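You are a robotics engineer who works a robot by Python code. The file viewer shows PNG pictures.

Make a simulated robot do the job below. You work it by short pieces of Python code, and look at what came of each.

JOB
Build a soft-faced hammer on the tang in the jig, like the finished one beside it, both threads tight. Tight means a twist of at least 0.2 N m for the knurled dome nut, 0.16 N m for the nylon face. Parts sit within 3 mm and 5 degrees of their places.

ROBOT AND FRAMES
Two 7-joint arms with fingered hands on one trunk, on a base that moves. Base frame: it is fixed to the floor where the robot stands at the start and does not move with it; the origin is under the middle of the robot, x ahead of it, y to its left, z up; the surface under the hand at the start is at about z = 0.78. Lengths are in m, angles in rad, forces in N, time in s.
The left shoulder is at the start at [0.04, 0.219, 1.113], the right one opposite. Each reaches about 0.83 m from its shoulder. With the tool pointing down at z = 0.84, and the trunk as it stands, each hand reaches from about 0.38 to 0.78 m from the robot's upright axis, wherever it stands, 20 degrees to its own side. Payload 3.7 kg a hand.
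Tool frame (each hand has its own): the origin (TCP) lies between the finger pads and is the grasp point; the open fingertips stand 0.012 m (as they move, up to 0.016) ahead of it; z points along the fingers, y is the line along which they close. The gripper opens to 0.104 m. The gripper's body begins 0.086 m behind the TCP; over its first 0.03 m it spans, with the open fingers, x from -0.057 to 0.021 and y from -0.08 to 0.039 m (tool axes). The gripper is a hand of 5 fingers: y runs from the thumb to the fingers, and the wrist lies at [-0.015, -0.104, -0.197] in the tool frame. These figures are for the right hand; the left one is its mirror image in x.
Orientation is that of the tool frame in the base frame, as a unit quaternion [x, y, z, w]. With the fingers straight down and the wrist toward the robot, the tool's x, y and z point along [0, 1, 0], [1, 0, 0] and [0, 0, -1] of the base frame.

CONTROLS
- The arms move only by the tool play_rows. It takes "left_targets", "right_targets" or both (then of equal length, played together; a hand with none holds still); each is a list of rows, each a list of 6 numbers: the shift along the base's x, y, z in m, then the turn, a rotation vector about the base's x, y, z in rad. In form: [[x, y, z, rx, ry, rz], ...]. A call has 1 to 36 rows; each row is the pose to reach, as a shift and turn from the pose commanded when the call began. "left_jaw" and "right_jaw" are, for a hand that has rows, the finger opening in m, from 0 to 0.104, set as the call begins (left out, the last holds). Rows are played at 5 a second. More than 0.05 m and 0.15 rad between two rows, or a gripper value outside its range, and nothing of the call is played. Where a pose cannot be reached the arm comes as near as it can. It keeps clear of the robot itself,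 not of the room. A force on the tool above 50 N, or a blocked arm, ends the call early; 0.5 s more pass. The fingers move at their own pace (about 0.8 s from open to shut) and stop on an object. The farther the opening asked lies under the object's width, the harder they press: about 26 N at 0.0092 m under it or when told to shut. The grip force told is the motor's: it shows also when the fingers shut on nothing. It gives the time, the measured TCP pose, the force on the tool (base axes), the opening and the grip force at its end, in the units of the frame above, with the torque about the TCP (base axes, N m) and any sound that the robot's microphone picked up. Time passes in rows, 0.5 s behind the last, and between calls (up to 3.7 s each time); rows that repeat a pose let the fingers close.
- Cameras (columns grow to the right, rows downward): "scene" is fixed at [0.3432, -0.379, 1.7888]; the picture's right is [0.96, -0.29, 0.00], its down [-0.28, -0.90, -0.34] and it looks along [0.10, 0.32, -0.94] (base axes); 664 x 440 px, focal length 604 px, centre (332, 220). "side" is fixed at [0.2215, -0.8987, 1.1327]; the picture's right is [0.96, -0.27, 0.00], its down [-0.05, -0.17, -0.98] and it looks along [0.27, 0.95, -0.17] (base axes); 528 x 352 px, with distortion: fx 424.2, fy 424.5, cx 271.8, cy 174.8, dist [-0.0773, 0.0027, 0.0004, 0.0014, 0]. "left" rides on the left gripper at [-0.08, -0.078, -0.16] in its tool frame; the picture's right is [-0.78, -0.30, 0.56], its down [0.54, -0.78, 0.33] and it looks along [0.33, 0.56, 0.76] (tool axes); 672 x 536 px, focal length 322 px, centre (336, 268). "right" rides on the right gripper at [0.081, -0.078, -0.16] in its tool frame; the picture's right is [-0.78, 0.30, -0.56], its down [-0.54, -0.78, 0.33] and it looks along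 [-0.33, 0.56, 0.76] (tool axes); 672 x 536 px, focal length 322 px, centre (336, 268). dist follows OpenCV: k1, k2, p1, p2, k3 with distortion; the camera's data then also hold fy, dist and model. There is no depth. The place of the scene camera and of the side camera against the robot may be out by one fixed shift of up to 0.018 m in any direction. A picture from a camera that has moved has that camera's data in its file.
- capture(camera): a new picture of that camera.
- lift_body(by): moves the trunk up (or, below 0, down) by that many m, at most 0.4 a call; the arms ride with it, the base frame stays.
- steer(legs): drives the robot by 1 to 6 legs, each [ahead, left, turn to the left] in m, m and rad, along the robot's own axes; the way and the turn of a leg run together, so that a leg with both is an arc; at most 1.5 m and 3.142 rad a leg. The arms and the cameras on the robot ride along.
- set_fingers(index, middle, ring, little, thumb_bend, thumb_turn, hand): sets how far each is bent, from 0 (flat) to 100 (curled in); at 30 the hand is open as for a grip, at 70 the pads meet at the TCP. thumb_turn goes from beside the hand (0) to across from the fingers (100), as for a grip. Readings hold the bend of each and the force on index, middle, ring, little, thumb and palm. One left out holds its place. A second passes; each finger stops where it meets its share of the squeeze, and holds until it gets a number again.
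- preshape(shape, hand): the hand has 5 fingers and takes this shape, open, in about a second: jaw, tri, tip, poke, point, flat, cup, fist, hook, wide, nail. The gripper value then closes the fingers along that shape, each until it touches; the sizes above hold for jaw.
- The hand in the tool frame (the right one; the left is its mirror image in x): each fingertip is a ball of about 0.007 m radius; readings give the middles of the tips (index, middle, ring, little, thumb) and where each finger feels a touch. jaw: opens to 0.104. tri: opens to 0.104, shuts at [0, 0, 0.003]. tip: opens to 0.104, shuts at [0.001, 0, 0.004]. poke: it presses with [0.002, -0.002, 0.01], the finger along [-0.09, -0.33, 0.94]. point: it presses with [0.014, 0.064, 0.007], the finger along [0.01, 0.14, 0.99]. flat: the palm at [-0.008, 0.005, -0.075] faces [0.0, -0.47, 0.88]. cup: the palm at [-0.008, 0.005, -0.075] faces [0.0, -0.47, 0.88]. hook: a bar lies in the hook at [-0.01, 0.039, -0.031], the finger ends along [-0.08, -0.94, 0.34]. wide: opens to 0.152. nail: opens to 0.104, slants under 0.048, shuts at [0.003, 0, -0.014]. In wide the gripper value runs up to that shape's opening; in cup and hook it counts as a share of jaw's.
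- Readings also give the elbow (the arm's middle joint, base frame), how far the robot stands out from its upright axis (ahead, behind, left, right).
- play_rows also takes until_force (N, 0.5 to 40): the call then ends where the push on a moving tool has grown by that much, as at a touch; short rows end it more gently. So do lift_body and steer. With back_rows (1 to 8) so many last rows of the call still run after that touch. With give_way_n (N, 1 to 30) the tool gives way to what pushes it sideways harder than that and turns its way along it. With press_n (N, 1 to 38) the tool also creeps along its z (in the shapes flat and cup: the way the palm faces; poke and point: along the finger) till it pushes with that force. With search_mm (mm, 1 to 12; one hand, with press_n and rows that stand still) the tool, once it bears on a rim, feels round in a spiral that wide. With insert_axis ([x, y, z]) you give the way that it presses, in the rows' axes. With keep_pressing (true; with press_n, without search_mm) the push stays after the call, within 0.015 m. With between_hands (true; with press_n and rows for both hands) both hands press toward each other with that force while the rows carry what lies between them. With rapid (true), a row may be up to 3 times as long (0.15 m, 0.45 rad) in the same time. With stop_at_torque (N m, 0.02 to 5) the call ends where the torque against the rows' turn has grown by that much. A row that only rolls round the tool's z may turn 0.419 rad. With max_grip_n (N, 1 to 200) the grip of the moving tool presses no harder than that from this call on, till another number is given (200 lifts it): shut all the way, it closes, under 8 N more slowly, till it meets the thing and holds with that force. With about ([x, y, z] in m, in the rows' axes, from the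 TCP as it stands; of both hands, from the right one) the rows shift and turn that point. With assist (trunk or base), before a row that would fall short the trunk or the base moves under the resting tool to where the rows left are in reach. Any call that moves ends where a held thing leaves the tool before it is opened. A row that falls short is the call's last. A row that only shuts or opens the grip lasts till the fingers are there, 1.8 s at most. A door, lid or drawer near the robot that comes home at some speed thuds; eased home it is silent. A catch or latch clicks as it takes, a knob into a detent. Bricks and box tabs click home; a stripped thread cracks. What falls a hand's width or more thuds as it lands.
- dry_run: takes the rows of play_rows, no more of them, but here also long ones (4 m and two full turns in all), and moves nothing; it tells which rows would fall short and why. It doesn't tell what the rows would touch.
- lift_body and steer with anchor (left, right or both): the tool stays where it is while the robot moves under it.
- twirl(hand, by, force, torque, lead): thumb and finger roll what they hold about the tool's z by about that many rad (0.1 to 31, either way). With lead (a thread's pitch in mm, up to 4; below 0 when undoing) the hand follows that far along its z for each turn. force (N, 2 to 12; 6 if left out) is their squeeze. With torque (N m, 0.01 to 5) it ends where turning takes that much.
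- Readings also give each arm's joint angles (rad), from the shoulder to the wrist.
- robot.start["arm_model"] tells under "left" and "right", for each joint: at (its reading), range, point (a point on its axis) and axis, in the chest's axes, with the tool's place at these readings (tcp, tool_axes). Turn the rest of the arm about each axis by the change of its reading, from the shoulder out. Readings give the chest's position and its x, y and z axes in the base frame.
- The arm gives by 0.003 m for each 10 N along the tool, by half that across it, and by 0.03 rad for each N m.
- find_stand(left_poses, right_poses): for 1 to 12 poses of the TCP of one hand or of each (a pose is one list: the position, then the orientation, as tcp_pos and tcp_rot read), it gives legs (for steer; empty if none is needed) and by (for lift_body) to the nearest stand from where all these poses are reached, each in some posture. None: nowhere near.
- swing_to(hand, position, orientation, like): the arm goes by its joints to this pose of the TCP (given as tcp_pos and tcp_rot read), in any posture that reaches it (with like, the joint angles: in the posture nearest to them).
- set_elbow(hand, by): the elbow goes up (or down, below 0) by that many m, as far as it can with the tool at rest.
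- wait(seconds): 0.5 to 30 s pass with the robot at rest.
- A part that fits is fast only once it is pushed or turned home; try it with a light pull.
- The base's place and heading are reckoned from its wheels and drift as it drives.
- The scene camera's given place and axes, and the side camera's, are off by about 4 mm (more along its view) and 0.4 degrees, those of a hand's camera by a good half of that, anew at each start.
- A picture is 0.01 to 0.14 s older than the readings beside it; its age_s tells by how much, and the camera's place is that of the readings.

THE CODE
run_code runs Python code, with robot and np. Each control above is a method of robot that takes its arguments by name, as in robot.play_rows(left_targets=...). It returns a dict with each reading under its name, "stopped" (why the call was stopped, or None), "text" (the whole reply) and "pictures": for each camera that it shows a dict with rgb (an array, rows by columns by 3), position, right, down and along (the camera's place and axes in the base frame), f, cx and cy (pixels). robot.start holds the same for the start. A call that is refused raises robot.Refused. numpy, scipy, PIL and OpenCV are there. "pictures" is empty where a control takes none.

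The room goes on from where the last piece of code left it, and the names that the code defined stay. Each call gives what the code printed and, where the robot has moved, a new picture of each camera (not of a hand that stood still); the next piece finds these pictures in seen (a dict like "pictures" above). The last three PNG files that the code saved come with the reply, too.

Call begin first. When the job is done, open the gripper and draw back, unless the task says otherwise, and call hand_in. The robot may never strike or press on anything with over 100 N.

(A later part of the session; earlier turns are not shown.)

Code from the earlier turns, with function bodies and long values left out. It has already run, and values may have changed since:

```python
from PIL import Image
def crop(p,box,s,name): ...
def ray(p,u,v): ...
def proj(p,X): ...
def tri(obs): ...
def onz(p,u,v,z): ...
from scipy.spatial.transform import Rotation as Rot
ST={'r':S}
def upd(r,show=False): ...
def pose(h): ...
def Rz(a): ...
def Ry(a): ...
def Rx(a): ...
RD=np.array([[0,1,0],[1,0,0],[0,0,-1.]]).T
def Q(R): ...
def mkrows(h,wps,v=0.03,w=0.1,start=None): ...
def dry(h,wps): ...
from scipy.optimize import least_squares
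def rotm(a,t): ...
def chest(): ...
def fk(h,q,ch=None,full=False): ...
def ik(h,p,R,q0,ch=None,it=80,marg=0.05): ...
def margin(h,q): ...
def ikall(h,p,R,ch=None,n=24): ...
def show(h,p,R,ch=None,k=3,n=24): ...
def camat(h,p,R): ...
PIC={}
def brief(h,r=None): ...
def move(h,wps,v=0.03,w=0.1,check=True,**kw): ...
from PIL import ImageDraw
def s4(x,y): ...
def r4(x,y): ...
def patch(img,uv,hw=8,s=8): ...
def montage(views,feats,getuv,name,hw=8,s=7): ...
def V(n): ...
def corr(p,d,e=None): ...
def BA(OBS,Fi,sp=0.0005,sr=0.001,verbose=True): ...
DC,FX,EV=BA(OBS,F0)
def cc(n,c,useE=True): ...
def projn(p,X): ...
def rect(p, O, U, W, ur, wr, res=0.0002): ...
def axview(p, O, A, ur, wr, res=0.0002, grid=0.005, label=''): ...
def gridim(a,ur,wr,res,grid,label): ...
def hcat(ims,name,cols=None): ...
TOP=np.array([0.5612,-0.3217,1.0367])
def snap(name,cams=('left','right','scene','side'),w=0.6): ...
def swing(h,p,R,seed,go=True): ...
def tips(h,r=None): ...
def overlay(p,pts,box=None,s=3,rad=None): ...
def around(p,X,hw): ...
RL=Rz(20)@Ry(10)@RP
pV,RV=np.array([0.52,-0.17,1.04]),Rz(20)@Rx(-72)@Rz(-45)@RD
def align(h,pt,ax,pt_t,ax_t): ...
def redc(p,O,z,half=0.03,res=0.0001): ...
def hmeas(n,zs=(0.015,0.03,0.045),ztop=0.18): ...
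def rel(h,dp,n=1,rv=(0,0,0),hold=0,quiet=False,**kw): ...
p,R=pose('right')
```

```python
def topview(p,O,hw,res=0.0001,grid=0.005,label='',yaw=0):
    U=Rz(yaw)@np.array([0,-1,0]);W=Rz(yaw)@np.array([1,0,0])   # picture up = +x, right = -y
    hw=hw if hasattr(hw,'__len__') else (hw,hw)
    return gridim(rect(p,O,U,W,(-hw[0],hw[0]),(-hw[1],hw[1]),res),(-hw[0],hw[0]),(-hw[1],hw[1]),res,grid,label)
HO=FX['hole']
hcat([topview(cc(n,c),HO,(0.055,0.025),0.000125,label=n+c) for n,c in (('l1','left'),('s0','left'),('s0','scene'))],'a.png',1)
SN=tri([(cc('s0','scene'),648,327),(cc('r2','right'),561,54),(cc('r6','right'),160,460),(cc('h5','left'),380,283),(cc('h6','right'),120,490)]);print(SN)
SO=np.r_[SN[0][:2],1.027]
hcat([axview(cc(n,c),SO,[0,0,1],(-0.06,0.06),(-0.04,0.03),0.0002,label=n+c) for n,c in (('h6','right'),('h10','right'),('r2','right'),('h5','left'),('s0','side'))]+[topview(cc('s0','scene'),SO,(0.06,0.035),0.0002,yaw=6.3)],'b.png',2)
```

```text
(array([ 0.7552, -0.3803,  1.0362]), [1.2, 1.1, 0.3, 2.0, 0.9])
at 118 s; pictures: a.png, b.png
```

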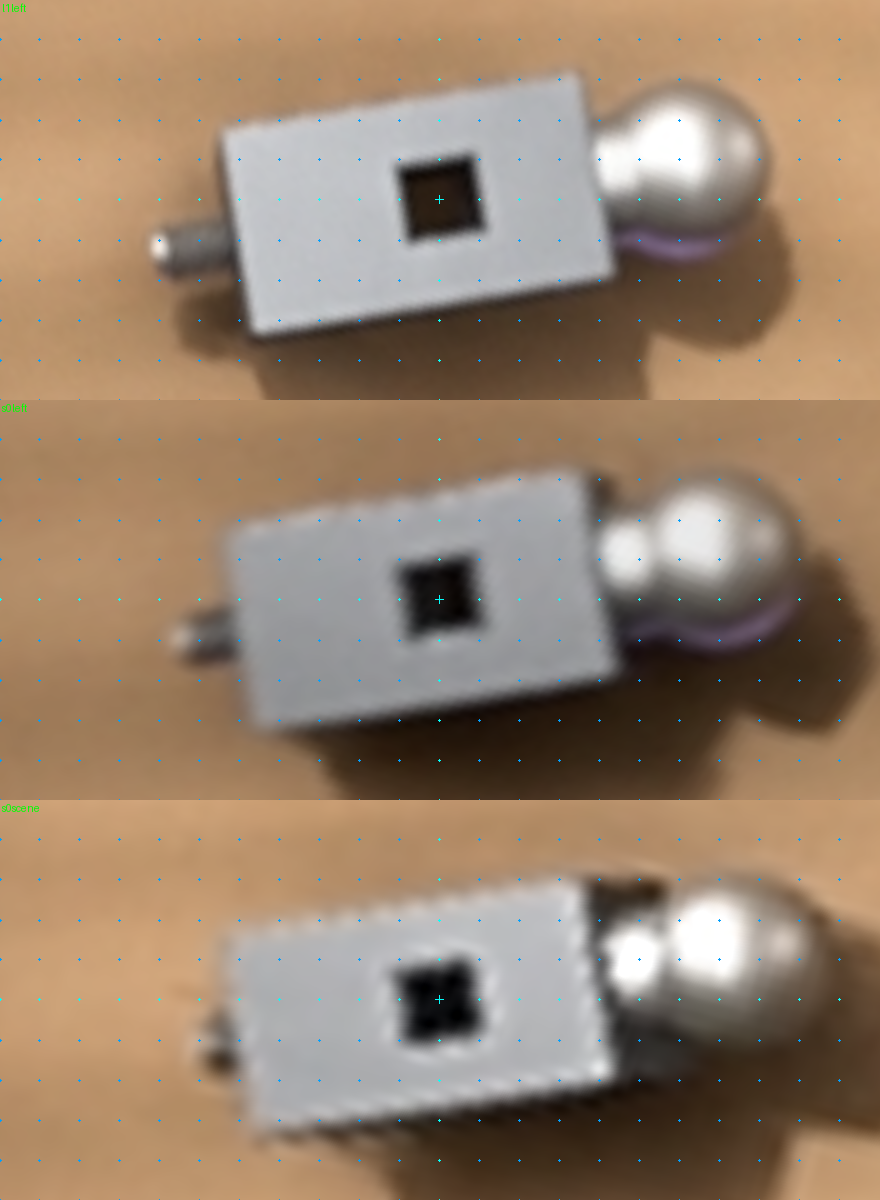

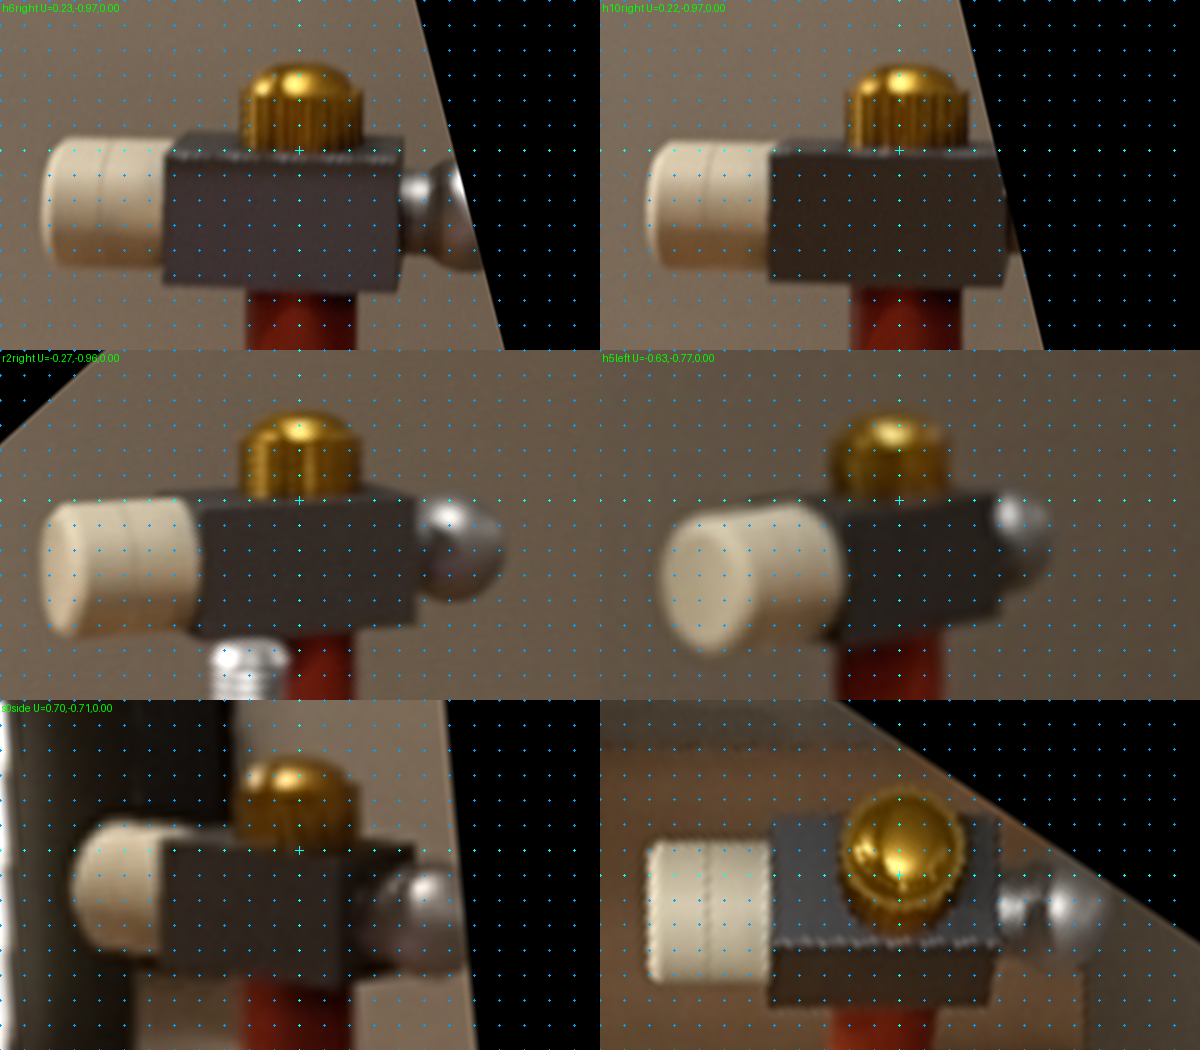

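```python
move('left',[([0.45,0.0,1.08],Rx(-30)@Rz(-70)@RD),([0.42,0.30,1.10],Rz(-80)@RD)])
RH=Rz(9.4)@RD
swing('right',[0.42,-0.24,1.10],RH,[1.5,1.2,-1.0,2.1,1.5,-1.5,0.7],go=False)
```

```text
left stop: None | p [0.4231 0.3001 1.0995] F [-0.1, -0.6, 1.4] T [-0.03, 0.0, -0.01] gap 0.1038 grip 0.0 ff [0.0, 0.0, 0.0, 0.1, 0.0, 0.0] elb [0.1474, 0.4995, 1.2381] q [2.417, 1.138, -2.169, 1.609, -0.695, 1.389, 2.142]
   > left joints allow a turn about the tool's z of: [1.571, -0.698]
    err mm [ 3.1  0.1 -0.5] deg [-0.2383  0.0942 -0.0158]
goal q [ 1.61  1.11 -0.99  2.15  1.43 -1.65  0.82] 0.0001749005225182818
   0.0 [ 0.457 -0.347  1.141] x [-0.16 -0.06 -0.98] z [ 0.93  0.34 -0.18] elb [ 0.02 -0.53  1.16] wr [ 0.31 -0.51  1.19]
   0.17 [ 0.51  -0.339  1.215] x [-0.12  0.37 -0.92] z [ 0.98  0.16 -0.07] elb [ 0.05 -0.53  1.14] wr [ 0.33 -0.47  1.2 ]
   0.33 [ 0.545 -0.343  1.247] x [-0.14  0.71 -0.69] z [ 0.98  0.02 -0.17] elb [ 0.08 -0.53  1.14] wr [ 0.34 -0.43  1.22]
   0.5 [ 0.563 -0.334  1.234] x [-0.17  0.91 -0.38] z [ 0.91 -0.   -0.42] elb [ 0.11 -0.53  1.13] wr [ 0.35 -0.39  1.24]
   0.67 [ 0.553 -0.303  1.19 ] x [-0.19  0.98 -0.11] z [ 0.71  0.05 -0.7 ] elb [ 0.14 -0.52  1.13] wr [ 0.34 -0.35  1.26]
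   0.83 [ 0.503 -0.262  1.138] x [-0.17  0.99  0.03] z [ 0.38  0.09 -0.92] elb [ 0.17 -0.51  1.14] wr [ 0.34 -0.31  1.28]
   1.0 [ 0.42 -0.24  1.1 ] x [-0.16  0.99  0.  ] z [ 0.  0. -1.] elb [ 0.19 -0.49  1.15] wr [ 0.32 -0.27  1.3 ]
at 124 s; pictures: scene, left, side
```

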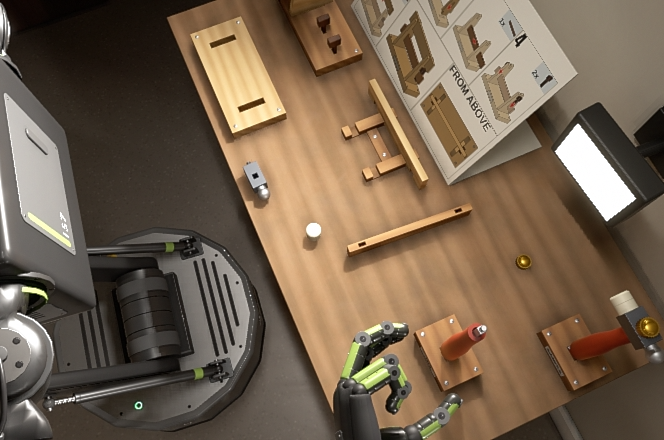

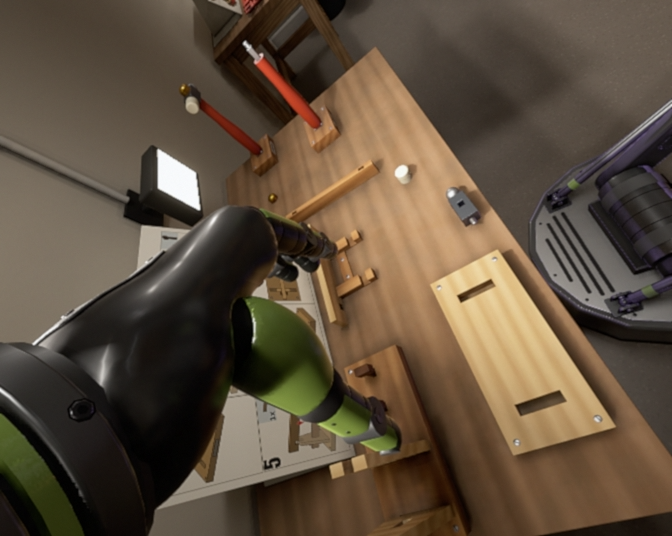

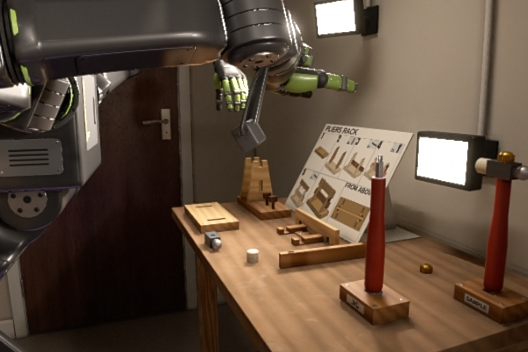

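```python
swing('right',[0.42,-0.24,1.10],RH,[1.5,1.2,-1.0,2.1,1.5,-1.5,0.7])
HP=np.array([HO[0],HO[1],0.793])
print(dry('right',[([0.40,-0.10,0.98],RH),(HP+[0,0,0.12],RH),(HP,RH),(HP+[0,0,0.12],RH),([0.45,-0.2,1.08],RH),([0.561,-0.322,1.08],Rz(6.3)@RD),([0.561,-0.322,1.01],Rz(6.3)@RD)]))
```

```text
goal q [ 1.61  1.11 -0.99  2.15  1.43 -1.65  0.82] 0.0001749005225182818
   0.0 [ 0.457 -0.347  1.141] x [-0.16 -0.06 -0.98] z [ 0.93  0.34 -0.18] elb [ 0.02 -0.53  1.16] wr [ 0.31 -0.51  1.19]
   0.17 [ 0.51  -0.339  1.215] x [-0.12  0.37 -0.92] z [ 0.98  0.16 -0.07] elb [ 0.05 -0.53  1.14] wr [ 0.33 -0.47  1.2 ]
   0.33 [ 0.545 -0.343  1.247] x [-0.14  0.71 -0.69] z [ 0.98  0.02 -0.17] elb [ 0.08 -0.53  1.14] wr [ 0.34 -0.43  1.22]
   0.5 [ 0.563 -0.334  1.234] x [-0.17  0.91 -0.38] z [ 0.91 -0.   -0.42] elb [ 0.11 -0.53  1.13] wr [ 0.35 -0.39  1.24]
   0.67 [ 0.553 -0.303  1.19 ] x [-0.19  0.98 -0.11] z [ 0.71  0.05 -0.7 ] elb [ 0.14 -0.52  1.13] wr [ 0.34 -0.35  1.26]
   0.83 [ 0.503 -0.262  1.138] x [-0.17  0.99  0.03] z [ 0.38  0.09 -0.92] elb [ 0.17 -0.51  1.14] wr [ 0.34 -0.31  1.28]
   1.0 [ 0.42 -0.24  1.1 ] x [-0.16  0.99  0.  ] z [ 0.  0. -1.] elb [ 0.19 -0.49  1.15] wr [ 0.32 -0.27  1.3 ]
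right stop: None | p [ 0.4205 -0.2408  1.0991] F [0.0, 0.0, -0.9] T [0.01, 0.02, 0.04] gap 0.0711 grip 0.0 ff [0.0, 0.0, 0.0, 0.0, 0.0, 0.0] elb [0.1988, -0.4932, 1.1451] q [1.569, 1.1, -0.939, 2.152, 1.417, -1.676, 0.82]
every row is in reach
right fingertips at the last pose, as now bent (base frame): [[0.601, -0.308, 1.007], [0.603, -0.325, 1.007], [0.557, -0.347, 1.067], [0.556, -0.359, 1.073], [0.518, -0.325, 1.008]]
at 128 s; pictures: scene, right, side
```

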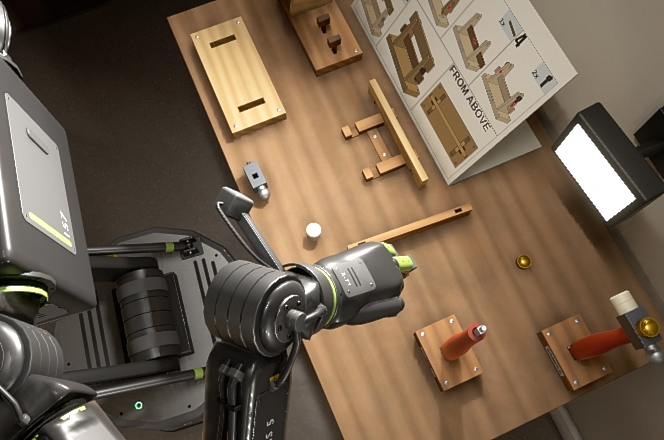

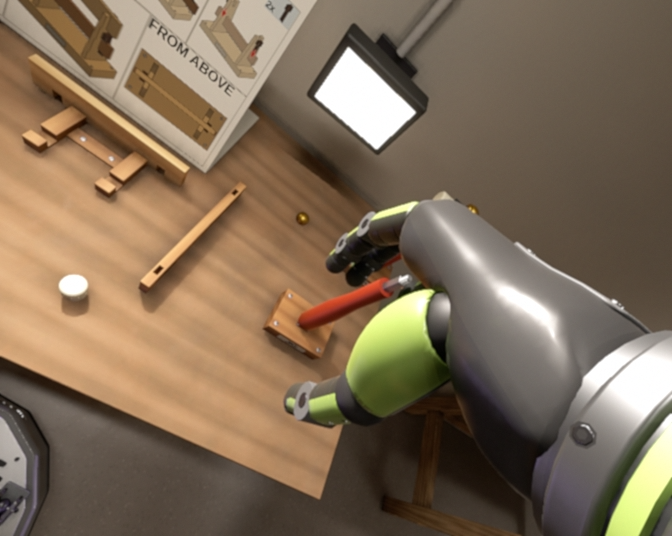

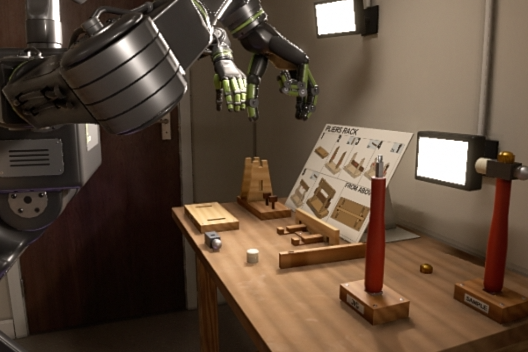

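```python
move('right',[([0.40,-0.10,0.98],RH),(HP+[0,0,0.12],RH),(HP+[0,0,0.045],RH)],jaw=0.052,hold=1)
d=snap('k1')
hcat([topview(cc('k1','right'),HO,(0.055,0.025),0.000125,label='k1')],'a.png',1)
print(tips('right'))
```

```text
right stop: None | p [0.3492 0.062  0.8389] F [-0.1, -0.3, 0.5] T [-0.01, 0.01, 0.0] gap 0.0511 grip 0.1 ff [0.1, 0.1, 0.0, 0.0, 0.0, 0.0] elb [0.351, -0.2462, 1.071] q [1.379, 0.143, -1.763, 2.11, 0.675, -1.655, 1.836]
   > right joints allow a turn about the tool's z of: [1.396, -1.222]
    err mm [ 2.396  -0.0148  0.9   ] deg [ 0.0475  0.4103 -0.1553]
[[0.3808 0.0762 0.8346]
 [0.3823 0.0583 0.8355]
 [0.3474 0.0357 0.8949]
 [0.347  0.0256 0.9015]
 [0.316  0.0566 0.8359]]
at 133 s; pictures: scene, right, side, a.png
```

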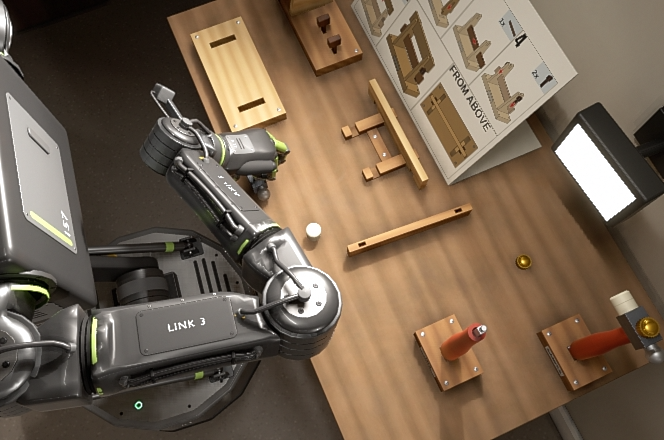

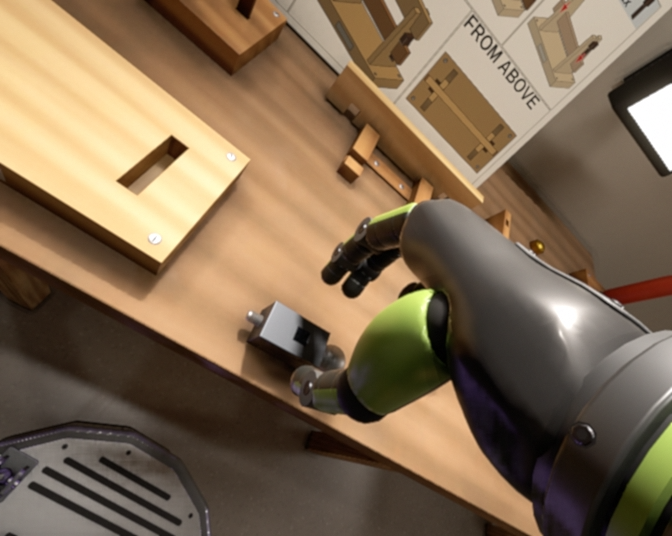

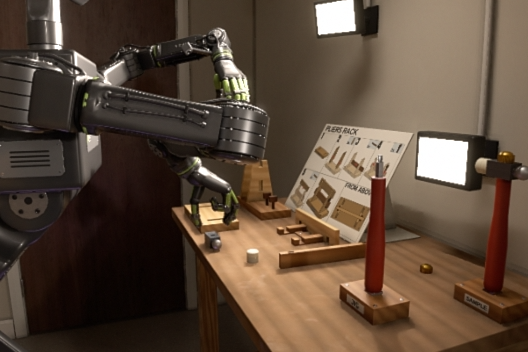

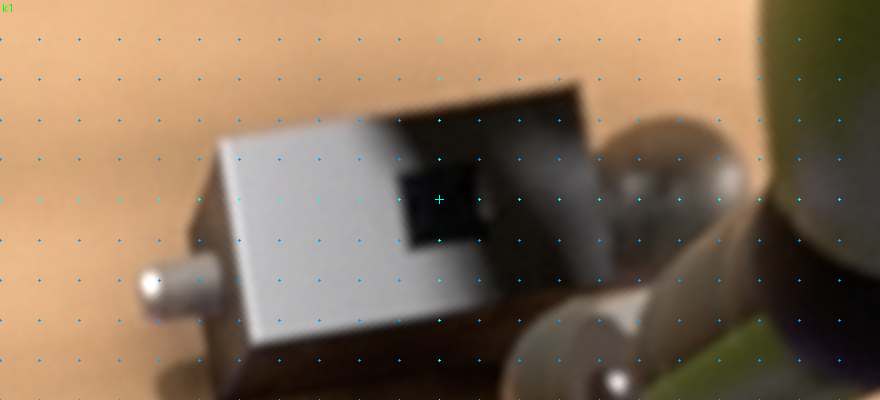

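```python
HP=np.array([HO[0]-0.001,HO[1]-0.001,0.797])
move('right',[(HP,RH)],v=0.005,hold=1,until_force=4)
if ST['r']['stopped'] is None:
    r=upd(robot.play_rows(right_targets=[[0]*6]*6,right_jaw=0.0,max_grip_n=18)); brief('right'); print(r['right_mean force'],r['right_touch'],r['right_fingertips'])
    d=snap('k2')
    rel('right',[0,0,0.02],5,hold=3); print(ST['r']['right_mean force'])
    d=snap('k3')
    hcat([Image.fromarray(PIC[n]['right']['rgb']).crop((240,240,400,400)).resize((640,640),Image.BICUBIC) for n in ('k2','k3')],'a.png')
```

```text
right stop: None | p [0.3413 0.0612 0.7955] F [-0.3, 0.2, 0.0] T [0.02, -0.04, 0.01] gap 0.0511 grip 0.2 ff [0.0, 0.1, 0.1, 0.0, 0.1, 0.1] elb [0.3458, -0.2423, 1.0453] q [1.302, 0.133, -1.862, 2.063, 0.559, -1.607, 1.868]
   > right joints allow a turn about the tool's z of: [1.396, -1.396]
    err mm [-4.504   0.1852 -1.5   ] deg [-0.1747  0.1481  0.329 ]
right stop: None | p [0.3412 0.0615 0.7955] F [-0.2, 1.6, -0.2] T [-0.01, -0.03, -0.04] gap 0.0226 grip 18.6 ff [7.8, 7.6, 0.0, 0.0, 15.9, 0.1] elb [0.3447, -0.24, 1.0449] q [1.302, 0.131, -1.862, 2.063, 0.557, -1.606, 1.869]
   > right joints allow a turn about the tool's z of: [1.396, -1.396]
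[-0.14, 0.17, 0.1] [[0.0081, 0.0152, 0.0042], [-0.0094, 0.0164, 0.0033], None, None, [-0.0006, -0.0101, 0.0034]] [[0.0082, 0.022, 0.0045], [-0.0093, 0.0206, 0.0038], [-0.0245, -0.0063, -0.0651], [-0.037, -0.006, -0.0701], [-0.0001, -0.0148, 0.0029]]
right stop: None | p [0.3427 0.0618 0.8175] F [0.9, 0.5, -2.7] T [0.01, -0.01, 0.03] gap 0.0232 grip 17.8 ff [8.0, 7.6, 0.1, 0.0, 15.7, 0.0] elb [0.3469, -0.2436, 1.0532] q [1.332, 0.136, -1.812, 2.098, 0.607, -1.644, 1.852]
   > right joints allow a turn about the tool's z of: [1.222, -1.222]
[-0.26, 0.23, -2.72]
at 142 s; pictures: scene, right, side, a.png
```

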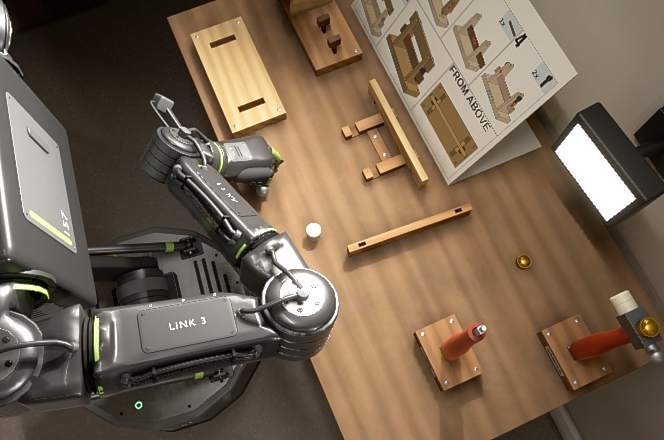

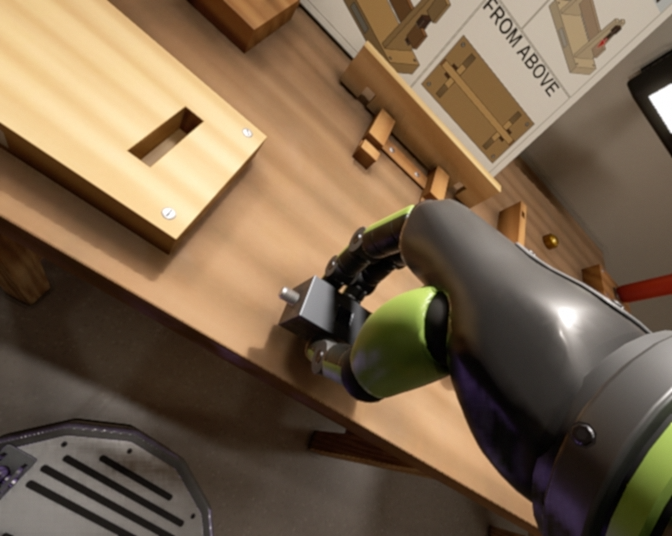

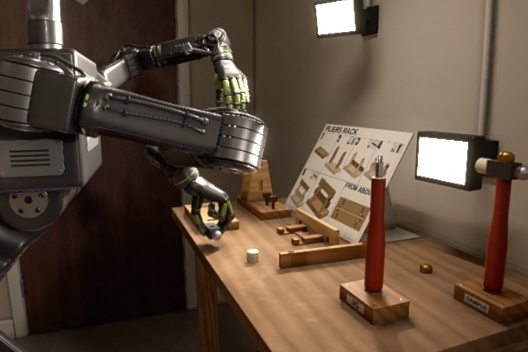

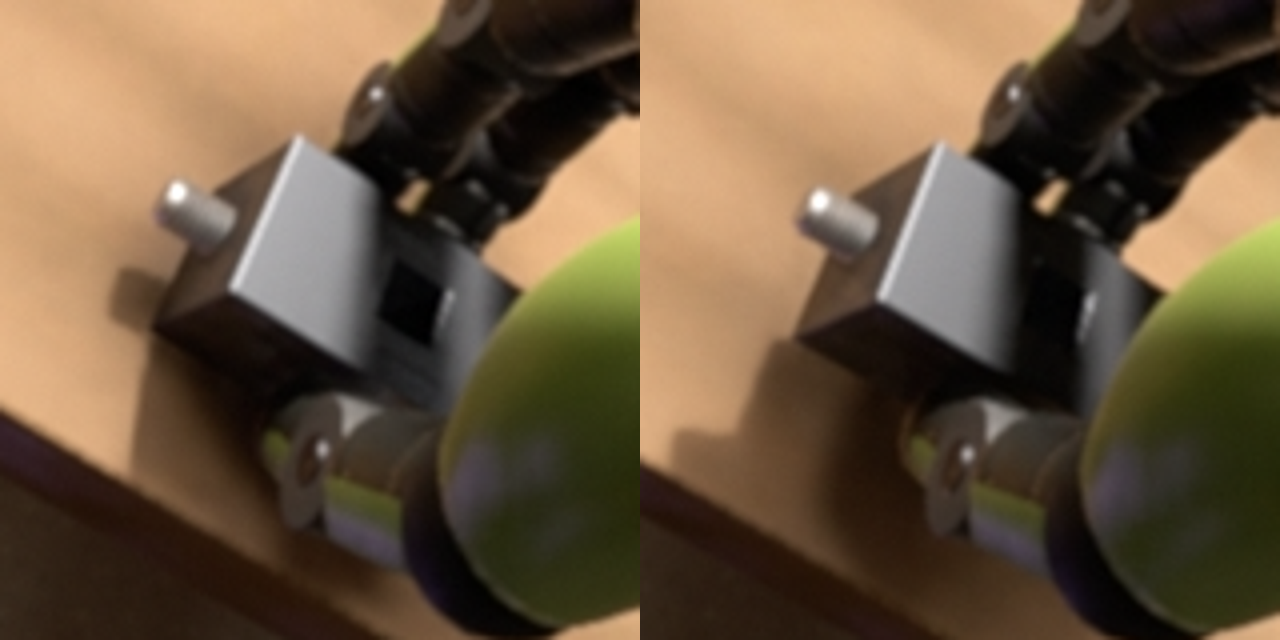

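```python
RJ=Rz(6.3)@RD
move('right',[([0.37,0.04,0.90],RH),([0.42,-0.10,1.0],RH),([0.47,-0.23,1.085],RJ),([0.558,-0.322,1.085],RJ)],v=0.02,hold=1)
print(ST['r']['right_touch'])
for p,R in [(pV,RV),([0.54,-0.17,0.98],Rz(10)@Rx(-72)@Rz(-45)@RD),([0.58,-0.17,0.98],Rz(-5)@Rx(-72)@Rz(-45)@RD)]:
    c=camat('left',p,R); print(c['position'],[proj(c,[0.561,-0.322,z]).round() for z in (1.0,1.04,1.08)], 'wrist',np.array(p)+R@[0.015,-0.104,-0.197])
    print(dry('left',[([0.45,0.0,1.06],Rx(-30)@Rz(-70)@RD),(p,R)]))
```

```text
right stop: None | p [ 0.557  -0.3191  1.0844] F [-0.1, 0.1, -2.7] T [0.01, -0.01, -0.03] gap 0.0217 grip 17.7 ff [7.1, 8.1, 0.0, 0.0, 15.2, 0.0] elb [0.2143, -0.4831, 1.1684] q [1.714, 1.035, -1.295, 1.607, 1.365, -1.375, 0.459]
   > right joints allow a turn about the tool's z of: [2.269, -1.571]
    err mm [-1.   2.9 -0.6] deg [-0.0497 -0.5708  0.0237]
[[0.0098, 0.0151, 0.0042], [-0.0072, 0.0149, 0.0041], None, None, [0.0006, -0.0109, 0.0036]]
[ 0.3632 -0.066   1.0913] [array([447., 354.]), array([455., 314.]), array([463., 272.])] wrist [0.3879 0.009  1.0208]
every row is in reach
left fingertips at the last pose, as now bent (base frame): [[0.559, -0.172, 1.082], [0.57, -0.165, 1.071], [0.58, -0.154, 1.061], [0.58, -0.13, 1.055], [0.476, -0.172, 1.0]]
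[ 0.4037 -0.0404  1.0313] [array([450., 291.]), array([457., 249.]), array([465., 207.])] wrist [0.441  0.0292 0.9608]
every row is in reach
left fingertips at the last pose, as now bent (base frame): [[0.578, -0.179, 1.022], [0.59, -0.174, 1.011], [0.601, -0.165, 1.001], [0.606, -0.141, 0.995], [0.496, -0.165, 0.94]]
[ 0.4819 -0.0095  1.0313] [array([449., 291.]), array([457., 249.]), array([465., 207.])] wrist [0.5359 0.048  0.9608]
every row is in reach
left fingertips at the last pose, as now bent (base frame): [[0.614, -0.189, 1.022], [0.627, -0.187, 1.011], [0.64, -0.181, 1.001], [0.651, -0.16, 0.995], [0.538, -0.154, 0.94]]
at 149 s; pictures: scene, right, side
```

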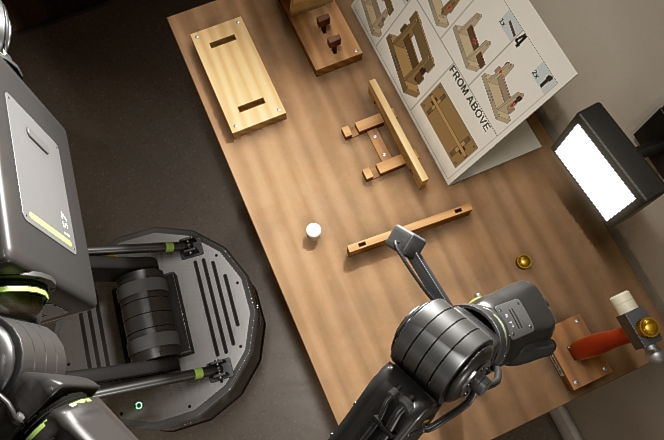

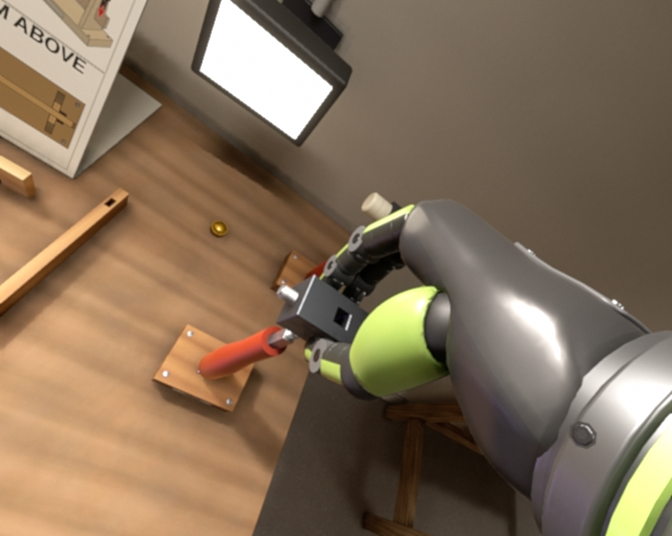

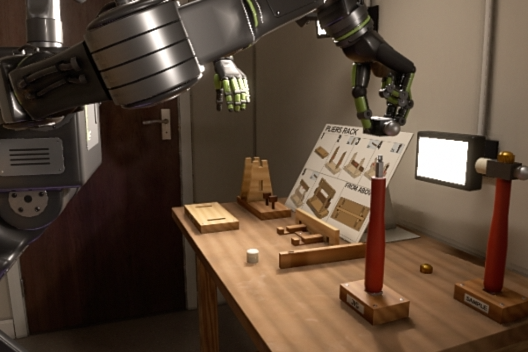

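```python
RV2=Rz(10)@Rx(-72)@Rz(-45)@RD
move('left',[([0.45,0.0,1.06],Rx(-30)@Rz(-70)@RD),([0.52,-0.15,1.04],RV2)])
```

```text
left stop: None | p [ 0.5196 -0.1473  1.0399] F [0.1, -0.3, 0.2] T [-0.02, 0.04, 0.0] gap 0.1038 grip 0.2 ff [0.0, 0.1, 0.0, 0.1, 0.0, 0.0] elb [0.3015, 0.3233, 0.9911] q [1.063, 0.391, -1.285, 1.73, -0.522, -0.284, 2.344]
   > left joints allow a turn about the tool's z of: [5.411, -2.618]
    err mm [-0.4  2.7 -0.1] deg [0.5084 0.1378 0.1808]
at 154 s; pictures: scene, left, side
```

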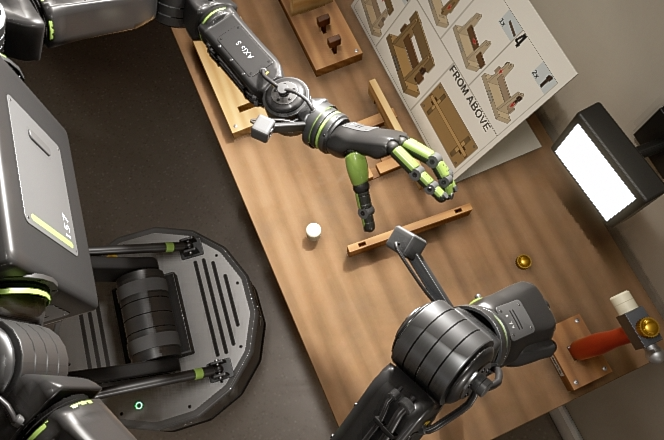

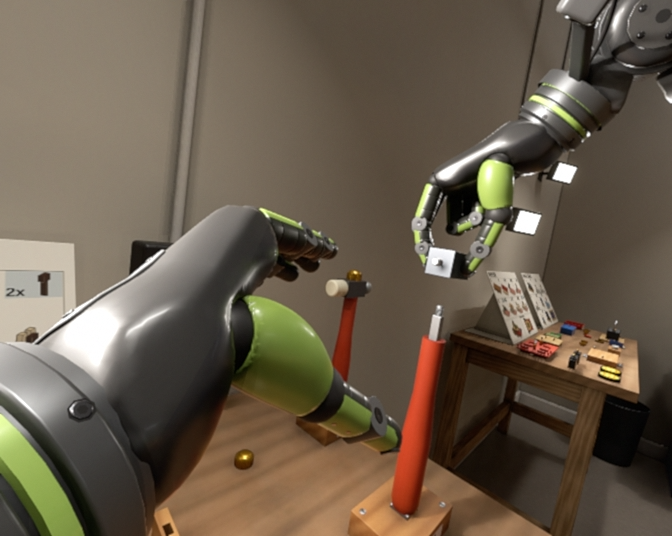

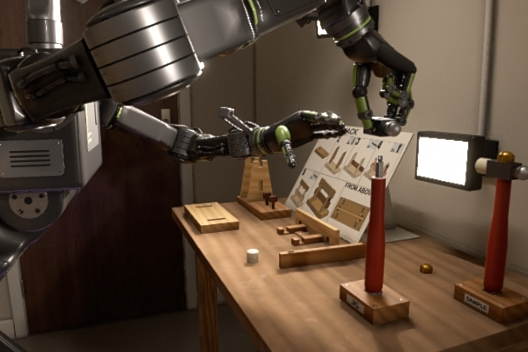

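```python
move('left',[([0.55,-0.22,0.995],RV2)])
d=snap('k4')
def zoom(p,X,hw,s,pts=(),lines=()):
    u,v=proj(p,X); uv=np.array([round(u),round(v)],float)
    im=Image.fromarray(patch(p['rgb'],uv,hw,s)); dr=ImageDraw.Draw(im)
    f=lambda Y:(proj(p,Y)-uv)*s+hw*s
    for a,b in lines: dr.line(list(f(a))+list(f(b)),fill=(0,255,255))
    for Y in pts:
        x,y=f(Y); dr.ellipse([x-2,y-2,x+2,y+2],fill=(0,255,0))
    im.info['uv']=uv; return im
ZC=TOP+[0,0,0.025]
Z={c:zoom(cc('k4',c),ZC,hw,s) for c,hw,s in (('right',50,6),('left',50,6),('side',30,10))}
ZU={c:Z[c].info['uv'] for c in Z}; print(ZU)
hcat(list(Z.values()),'a.png')
```

```text
left stop: None | p [ 0.5501 -0.2212  0.9962] F [0.3, 0.0, -0.5] T [-0.01, -0.02, 0.02] gap 0.1038 grip 0.1 ff [0.0, 0.0, 0.0, 0.1, 0.1, 0.0] elb [0.2927, 0.231, 0.9402] q [0.897, 0.08, -1.117, 1.367, -0.714, -0.105, 2.269]
   > left joints allow a turn about the tool's z of: [1.396, -3.142]
    err mm [ 0.1 -1.2  1.2] deg [-0.0109  0.017  -0.4266]
{'right': array([314., 325.]), 'left': array([438., 238.]), 'side': array([380., 139.])}
at 156 s; pictures: scene, left, side, a.png
```

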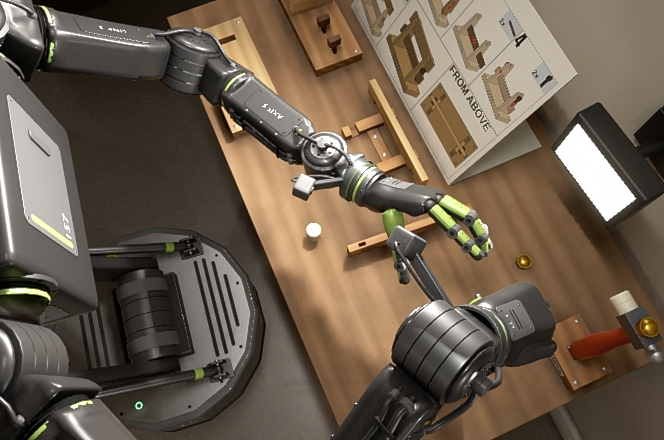

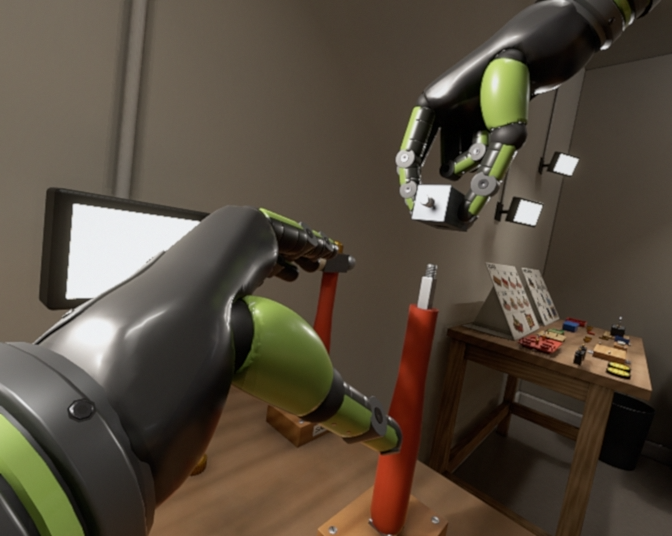

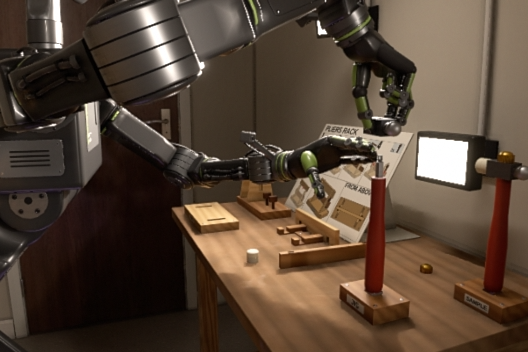

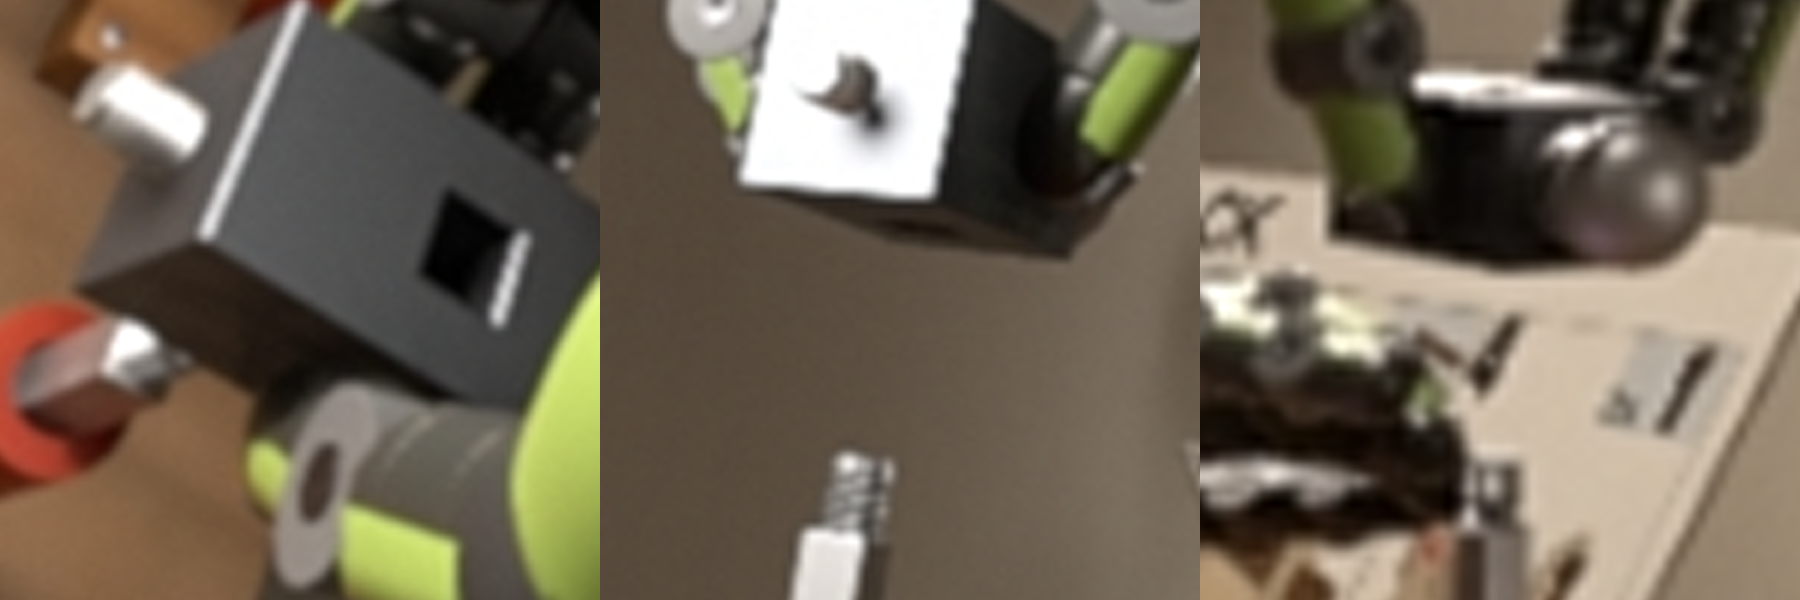

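```python
RJg=Rz(6.3)
def tangpt(a,b,z): return TOP+RJg@np.array([a,b,z])/1000
def shifted(p,d):
    q=dict(p); q['position']=p['position']+d; return q
def fit_head(n,HOBS,TOBS,x0=None):
    cams=list(HOBS)
    def unpack(x): return TOP+x[:3],Rot.from_rotvec(x[3:6]).as_matrix()@RJg,{c:shifted(cc(n,c),x[6+3*i:9+3*i]) for i,c in enumerate(cams)}
    def res(x):
        t,R,C=unpack(x); r=[]
        for c in cams:
            r+=[(proj(C[c],t+R@np.array(m)/1000)-uv)/0.4 for m,uv in HOBS[c]]
            r+=[(proj(C[c],tangpt(*m))-uv)/0.4 for m,uv in TOBS[c]]
        r.append(x[6:]/0.002); return np.concatenate(r)
    s=least_squares(res,np.r_[0,0,0.03,np.zeros(3+3*len(cams))],x_scale=0.001,loss='soft_l1')
    sd=np.sqrt(np.diag(np.linalg.inv(s.jac.T@s.jac)))
    print('off mm',s.x[:3]*1000,'rot deg',np.degrees(s.x[3:6]),'sd',sd[:3]*1000,np.degrees(sd[3:6]),'rms px',np.sqrt(np.mean(res(s.x)**2))*0.4,'shifts',s.x[6:]*1000)
    return unpack(s.x)
def boxlines(t,R,xs,ys,zs):
    L=[]
    for y in ys:
        for z in zs: L.append(([xs[0],y,z],[xs[1],y,z]))
    for x in xs:
        for z in zs: L.append(([x,ys[0],z],[x,ys[1],z]))
        for y in ys: L.append(([x,y,zs[0]],[x,y,zs[1]]))
    return [(t+R@np.array(a)/1000,t+R@np.array(b)/1000) for a,b in L]
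def headlines(t,R): return boxlines(t,R,(-13,13),(-20,26),(0,26))+boxlines(t,R,(-4.9,4.9),(-4.9,4.9),(0,26))
tanglines=boxlines(TOP,RJg,(-4.5,4.5),(-4.5,4.5),(-35.5,-10.7))
def zz(c,x,y):
    i=list(ZU).index(c); s={'right':6,'left':6,'side':10}[c]; return ZU[c]+np.array([x-600*i-300,y-300])/s
HOBS={'right':[((13,26,26),(302,2)),((-13,26,26),(206,237)),((-13,26,0),(76,290)),((4.9,4.9,26),(449,186)),((-4.9,4.9,26),(418,270)),((4.9,-4.9,26),(524,234)),((-4.9,-4.9,26),(497,323))],
'left':[((13,26,0),(742,182)),((-13,26,0),(936,197)),((-13,-20,0),(1070,260)),((13,-20,0),(892,240))],
'side':[((-13,26,0),(1332,237)),((-13,-20,0),(1495,270))]}
TOBS={'right':[((-4.5,4.5,-10.7),(103,372)),((4.5,4.5,-10.7),(118,320))],'left':[((4.5,4.5,-10.7),(800,530)),((-4.5,4.5,-10.7),(864,533)),((0,0,0),(865,458))],'side':[((0,0,0),(1495,460))]}
cv=lambda O:{c:[(m,zz(c,*xy)) for m,xy in O[c]] for c in O}
t,R,C=fit_head('k4',cv(HOBS),cv(TOBS))
hcat([zoom(C[c],TOP+[0,0,0.025],hw,s,lines=headlines(t,R)+tanglines,pts=[TOP]) for c,hw,s in (('right',60,5),('left',60,5),('side',37,8))],'a.png')
```

```text
off mm [-2.0041 -0.701  32.0301] rot deg [ 2.2065 -0.3551  0.5703] sd [0.4611 0.6285 0.3823] [0.3805 0.5416 0.3845] rms px 0.5463091727417149 shifts [-0.8995 -0.2201  1.8666 -1.8873  1.2353 -3.1482  0.2715 -0.2827 -1.0396]
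at 156 s; pictures: a.png
```

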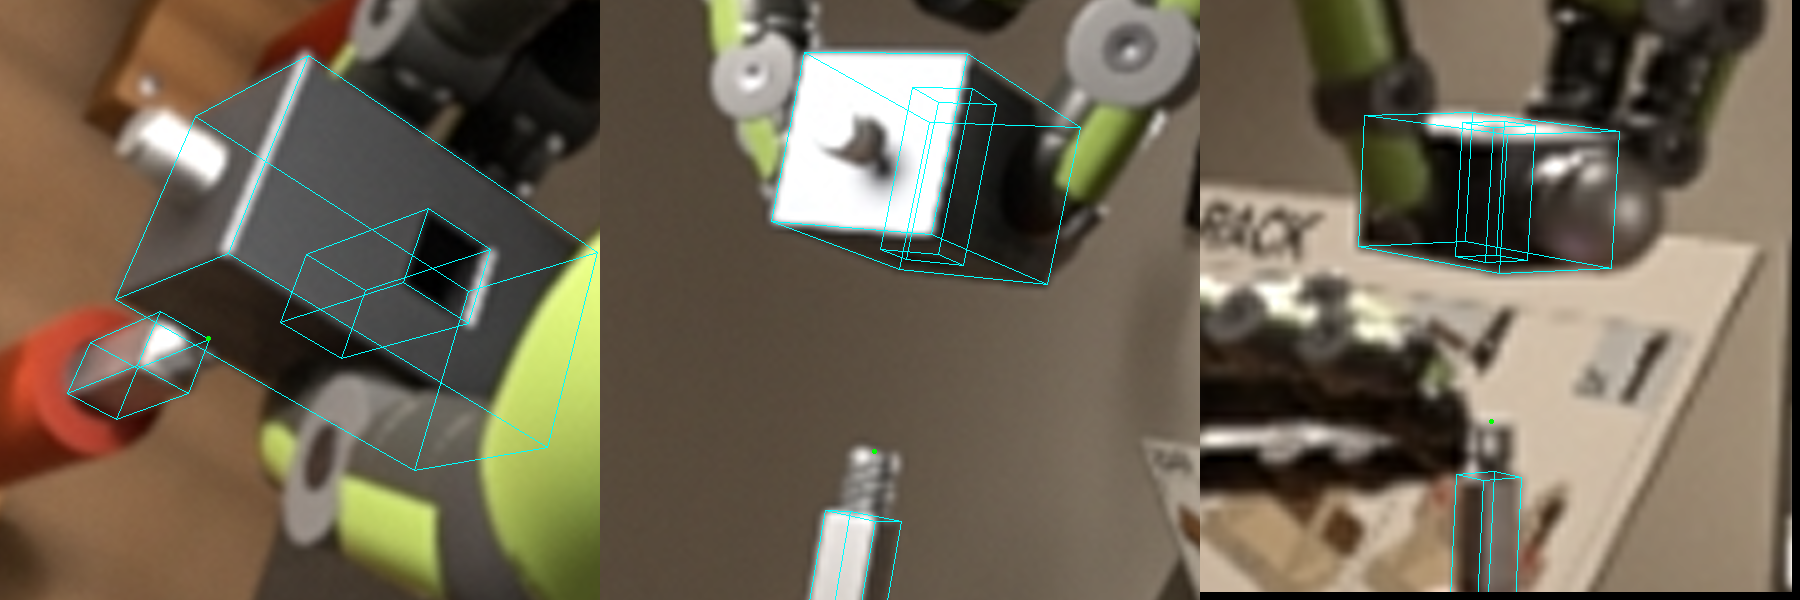

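```python
p0,R0=pose('right'); HT=(R0.T@(t-p0),R0.T@R)   # head in tool frame
SH={c:C[c]['position']-cc('k4',c)['position'] for c in C}
def head_target(z,dxy=(0,0),yaw=0):
    Rt=Rz(yaw)@RJg@HT[1].T; return TOP+[dxy[0],dxy[1],z]-Rt@HT[0],Rt
def head_now():
    p,Rr=pose('right'); return p+Rr@HT[0],Rr@HT[1]
move('right',[head_target(0.004)],v=0.005,w=0.02,hold=1)
d=snap('k5'); t,R=head_now(); print((t-TOP)*1000,np.degrees(Rot.from_matrix(R@RJg.T).as_rotvec()))
def showhead(n,t,R,name,zc=0.008):
    Z={c:zoom(shifted(cc(n,c),SH[c]),TOP+[0,0,zc],hw,s,lines=headlines(t,R)+tanglines,pts=[TOP]) for c,hw,s in (('right',50,6),('left',50,6),('side',30,10))}
    Z0=[zoom(shifted(cc(n,c),SH[c]),TOP+[0,0,zc],hw,s) for c,hw,s in (('right',50,6),('left',50,6),('side',30,10))]
    ZU.update({c:Z[c].info['uv'] for c in Z}); hcat(Z0+list(Z.values()),name,3)
showhead('k5',t,R,'a.png',0.012)
```

```text
right stop: None | p [ 0.5597 -0.3216  1.0566] F [-0.9, 0.8, -1.9] T [-0.02, -0.06, -0.03] gap 0.0224 grip 17.7 ff [7.5, 8.6, 0.0, 0.0, 16.2, 0.0] elb [0.2174, -0.4841, 1.1645] q [1.705, 1.035, -1.36, 1.63, 1.33, -1.339, 0.487]
   > right joints allow a turn about the tool's z of: [2.443, -1.745]
    err mm [ 0.7984 -0.7931  1.1385] deg [0.3092 0.2733 0.2299]
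[ 0.6314 -0.6043  5.2232] [0.3092 0.2733 0.2299]
at 159 s; pictures: scene, right, side, a.png
```

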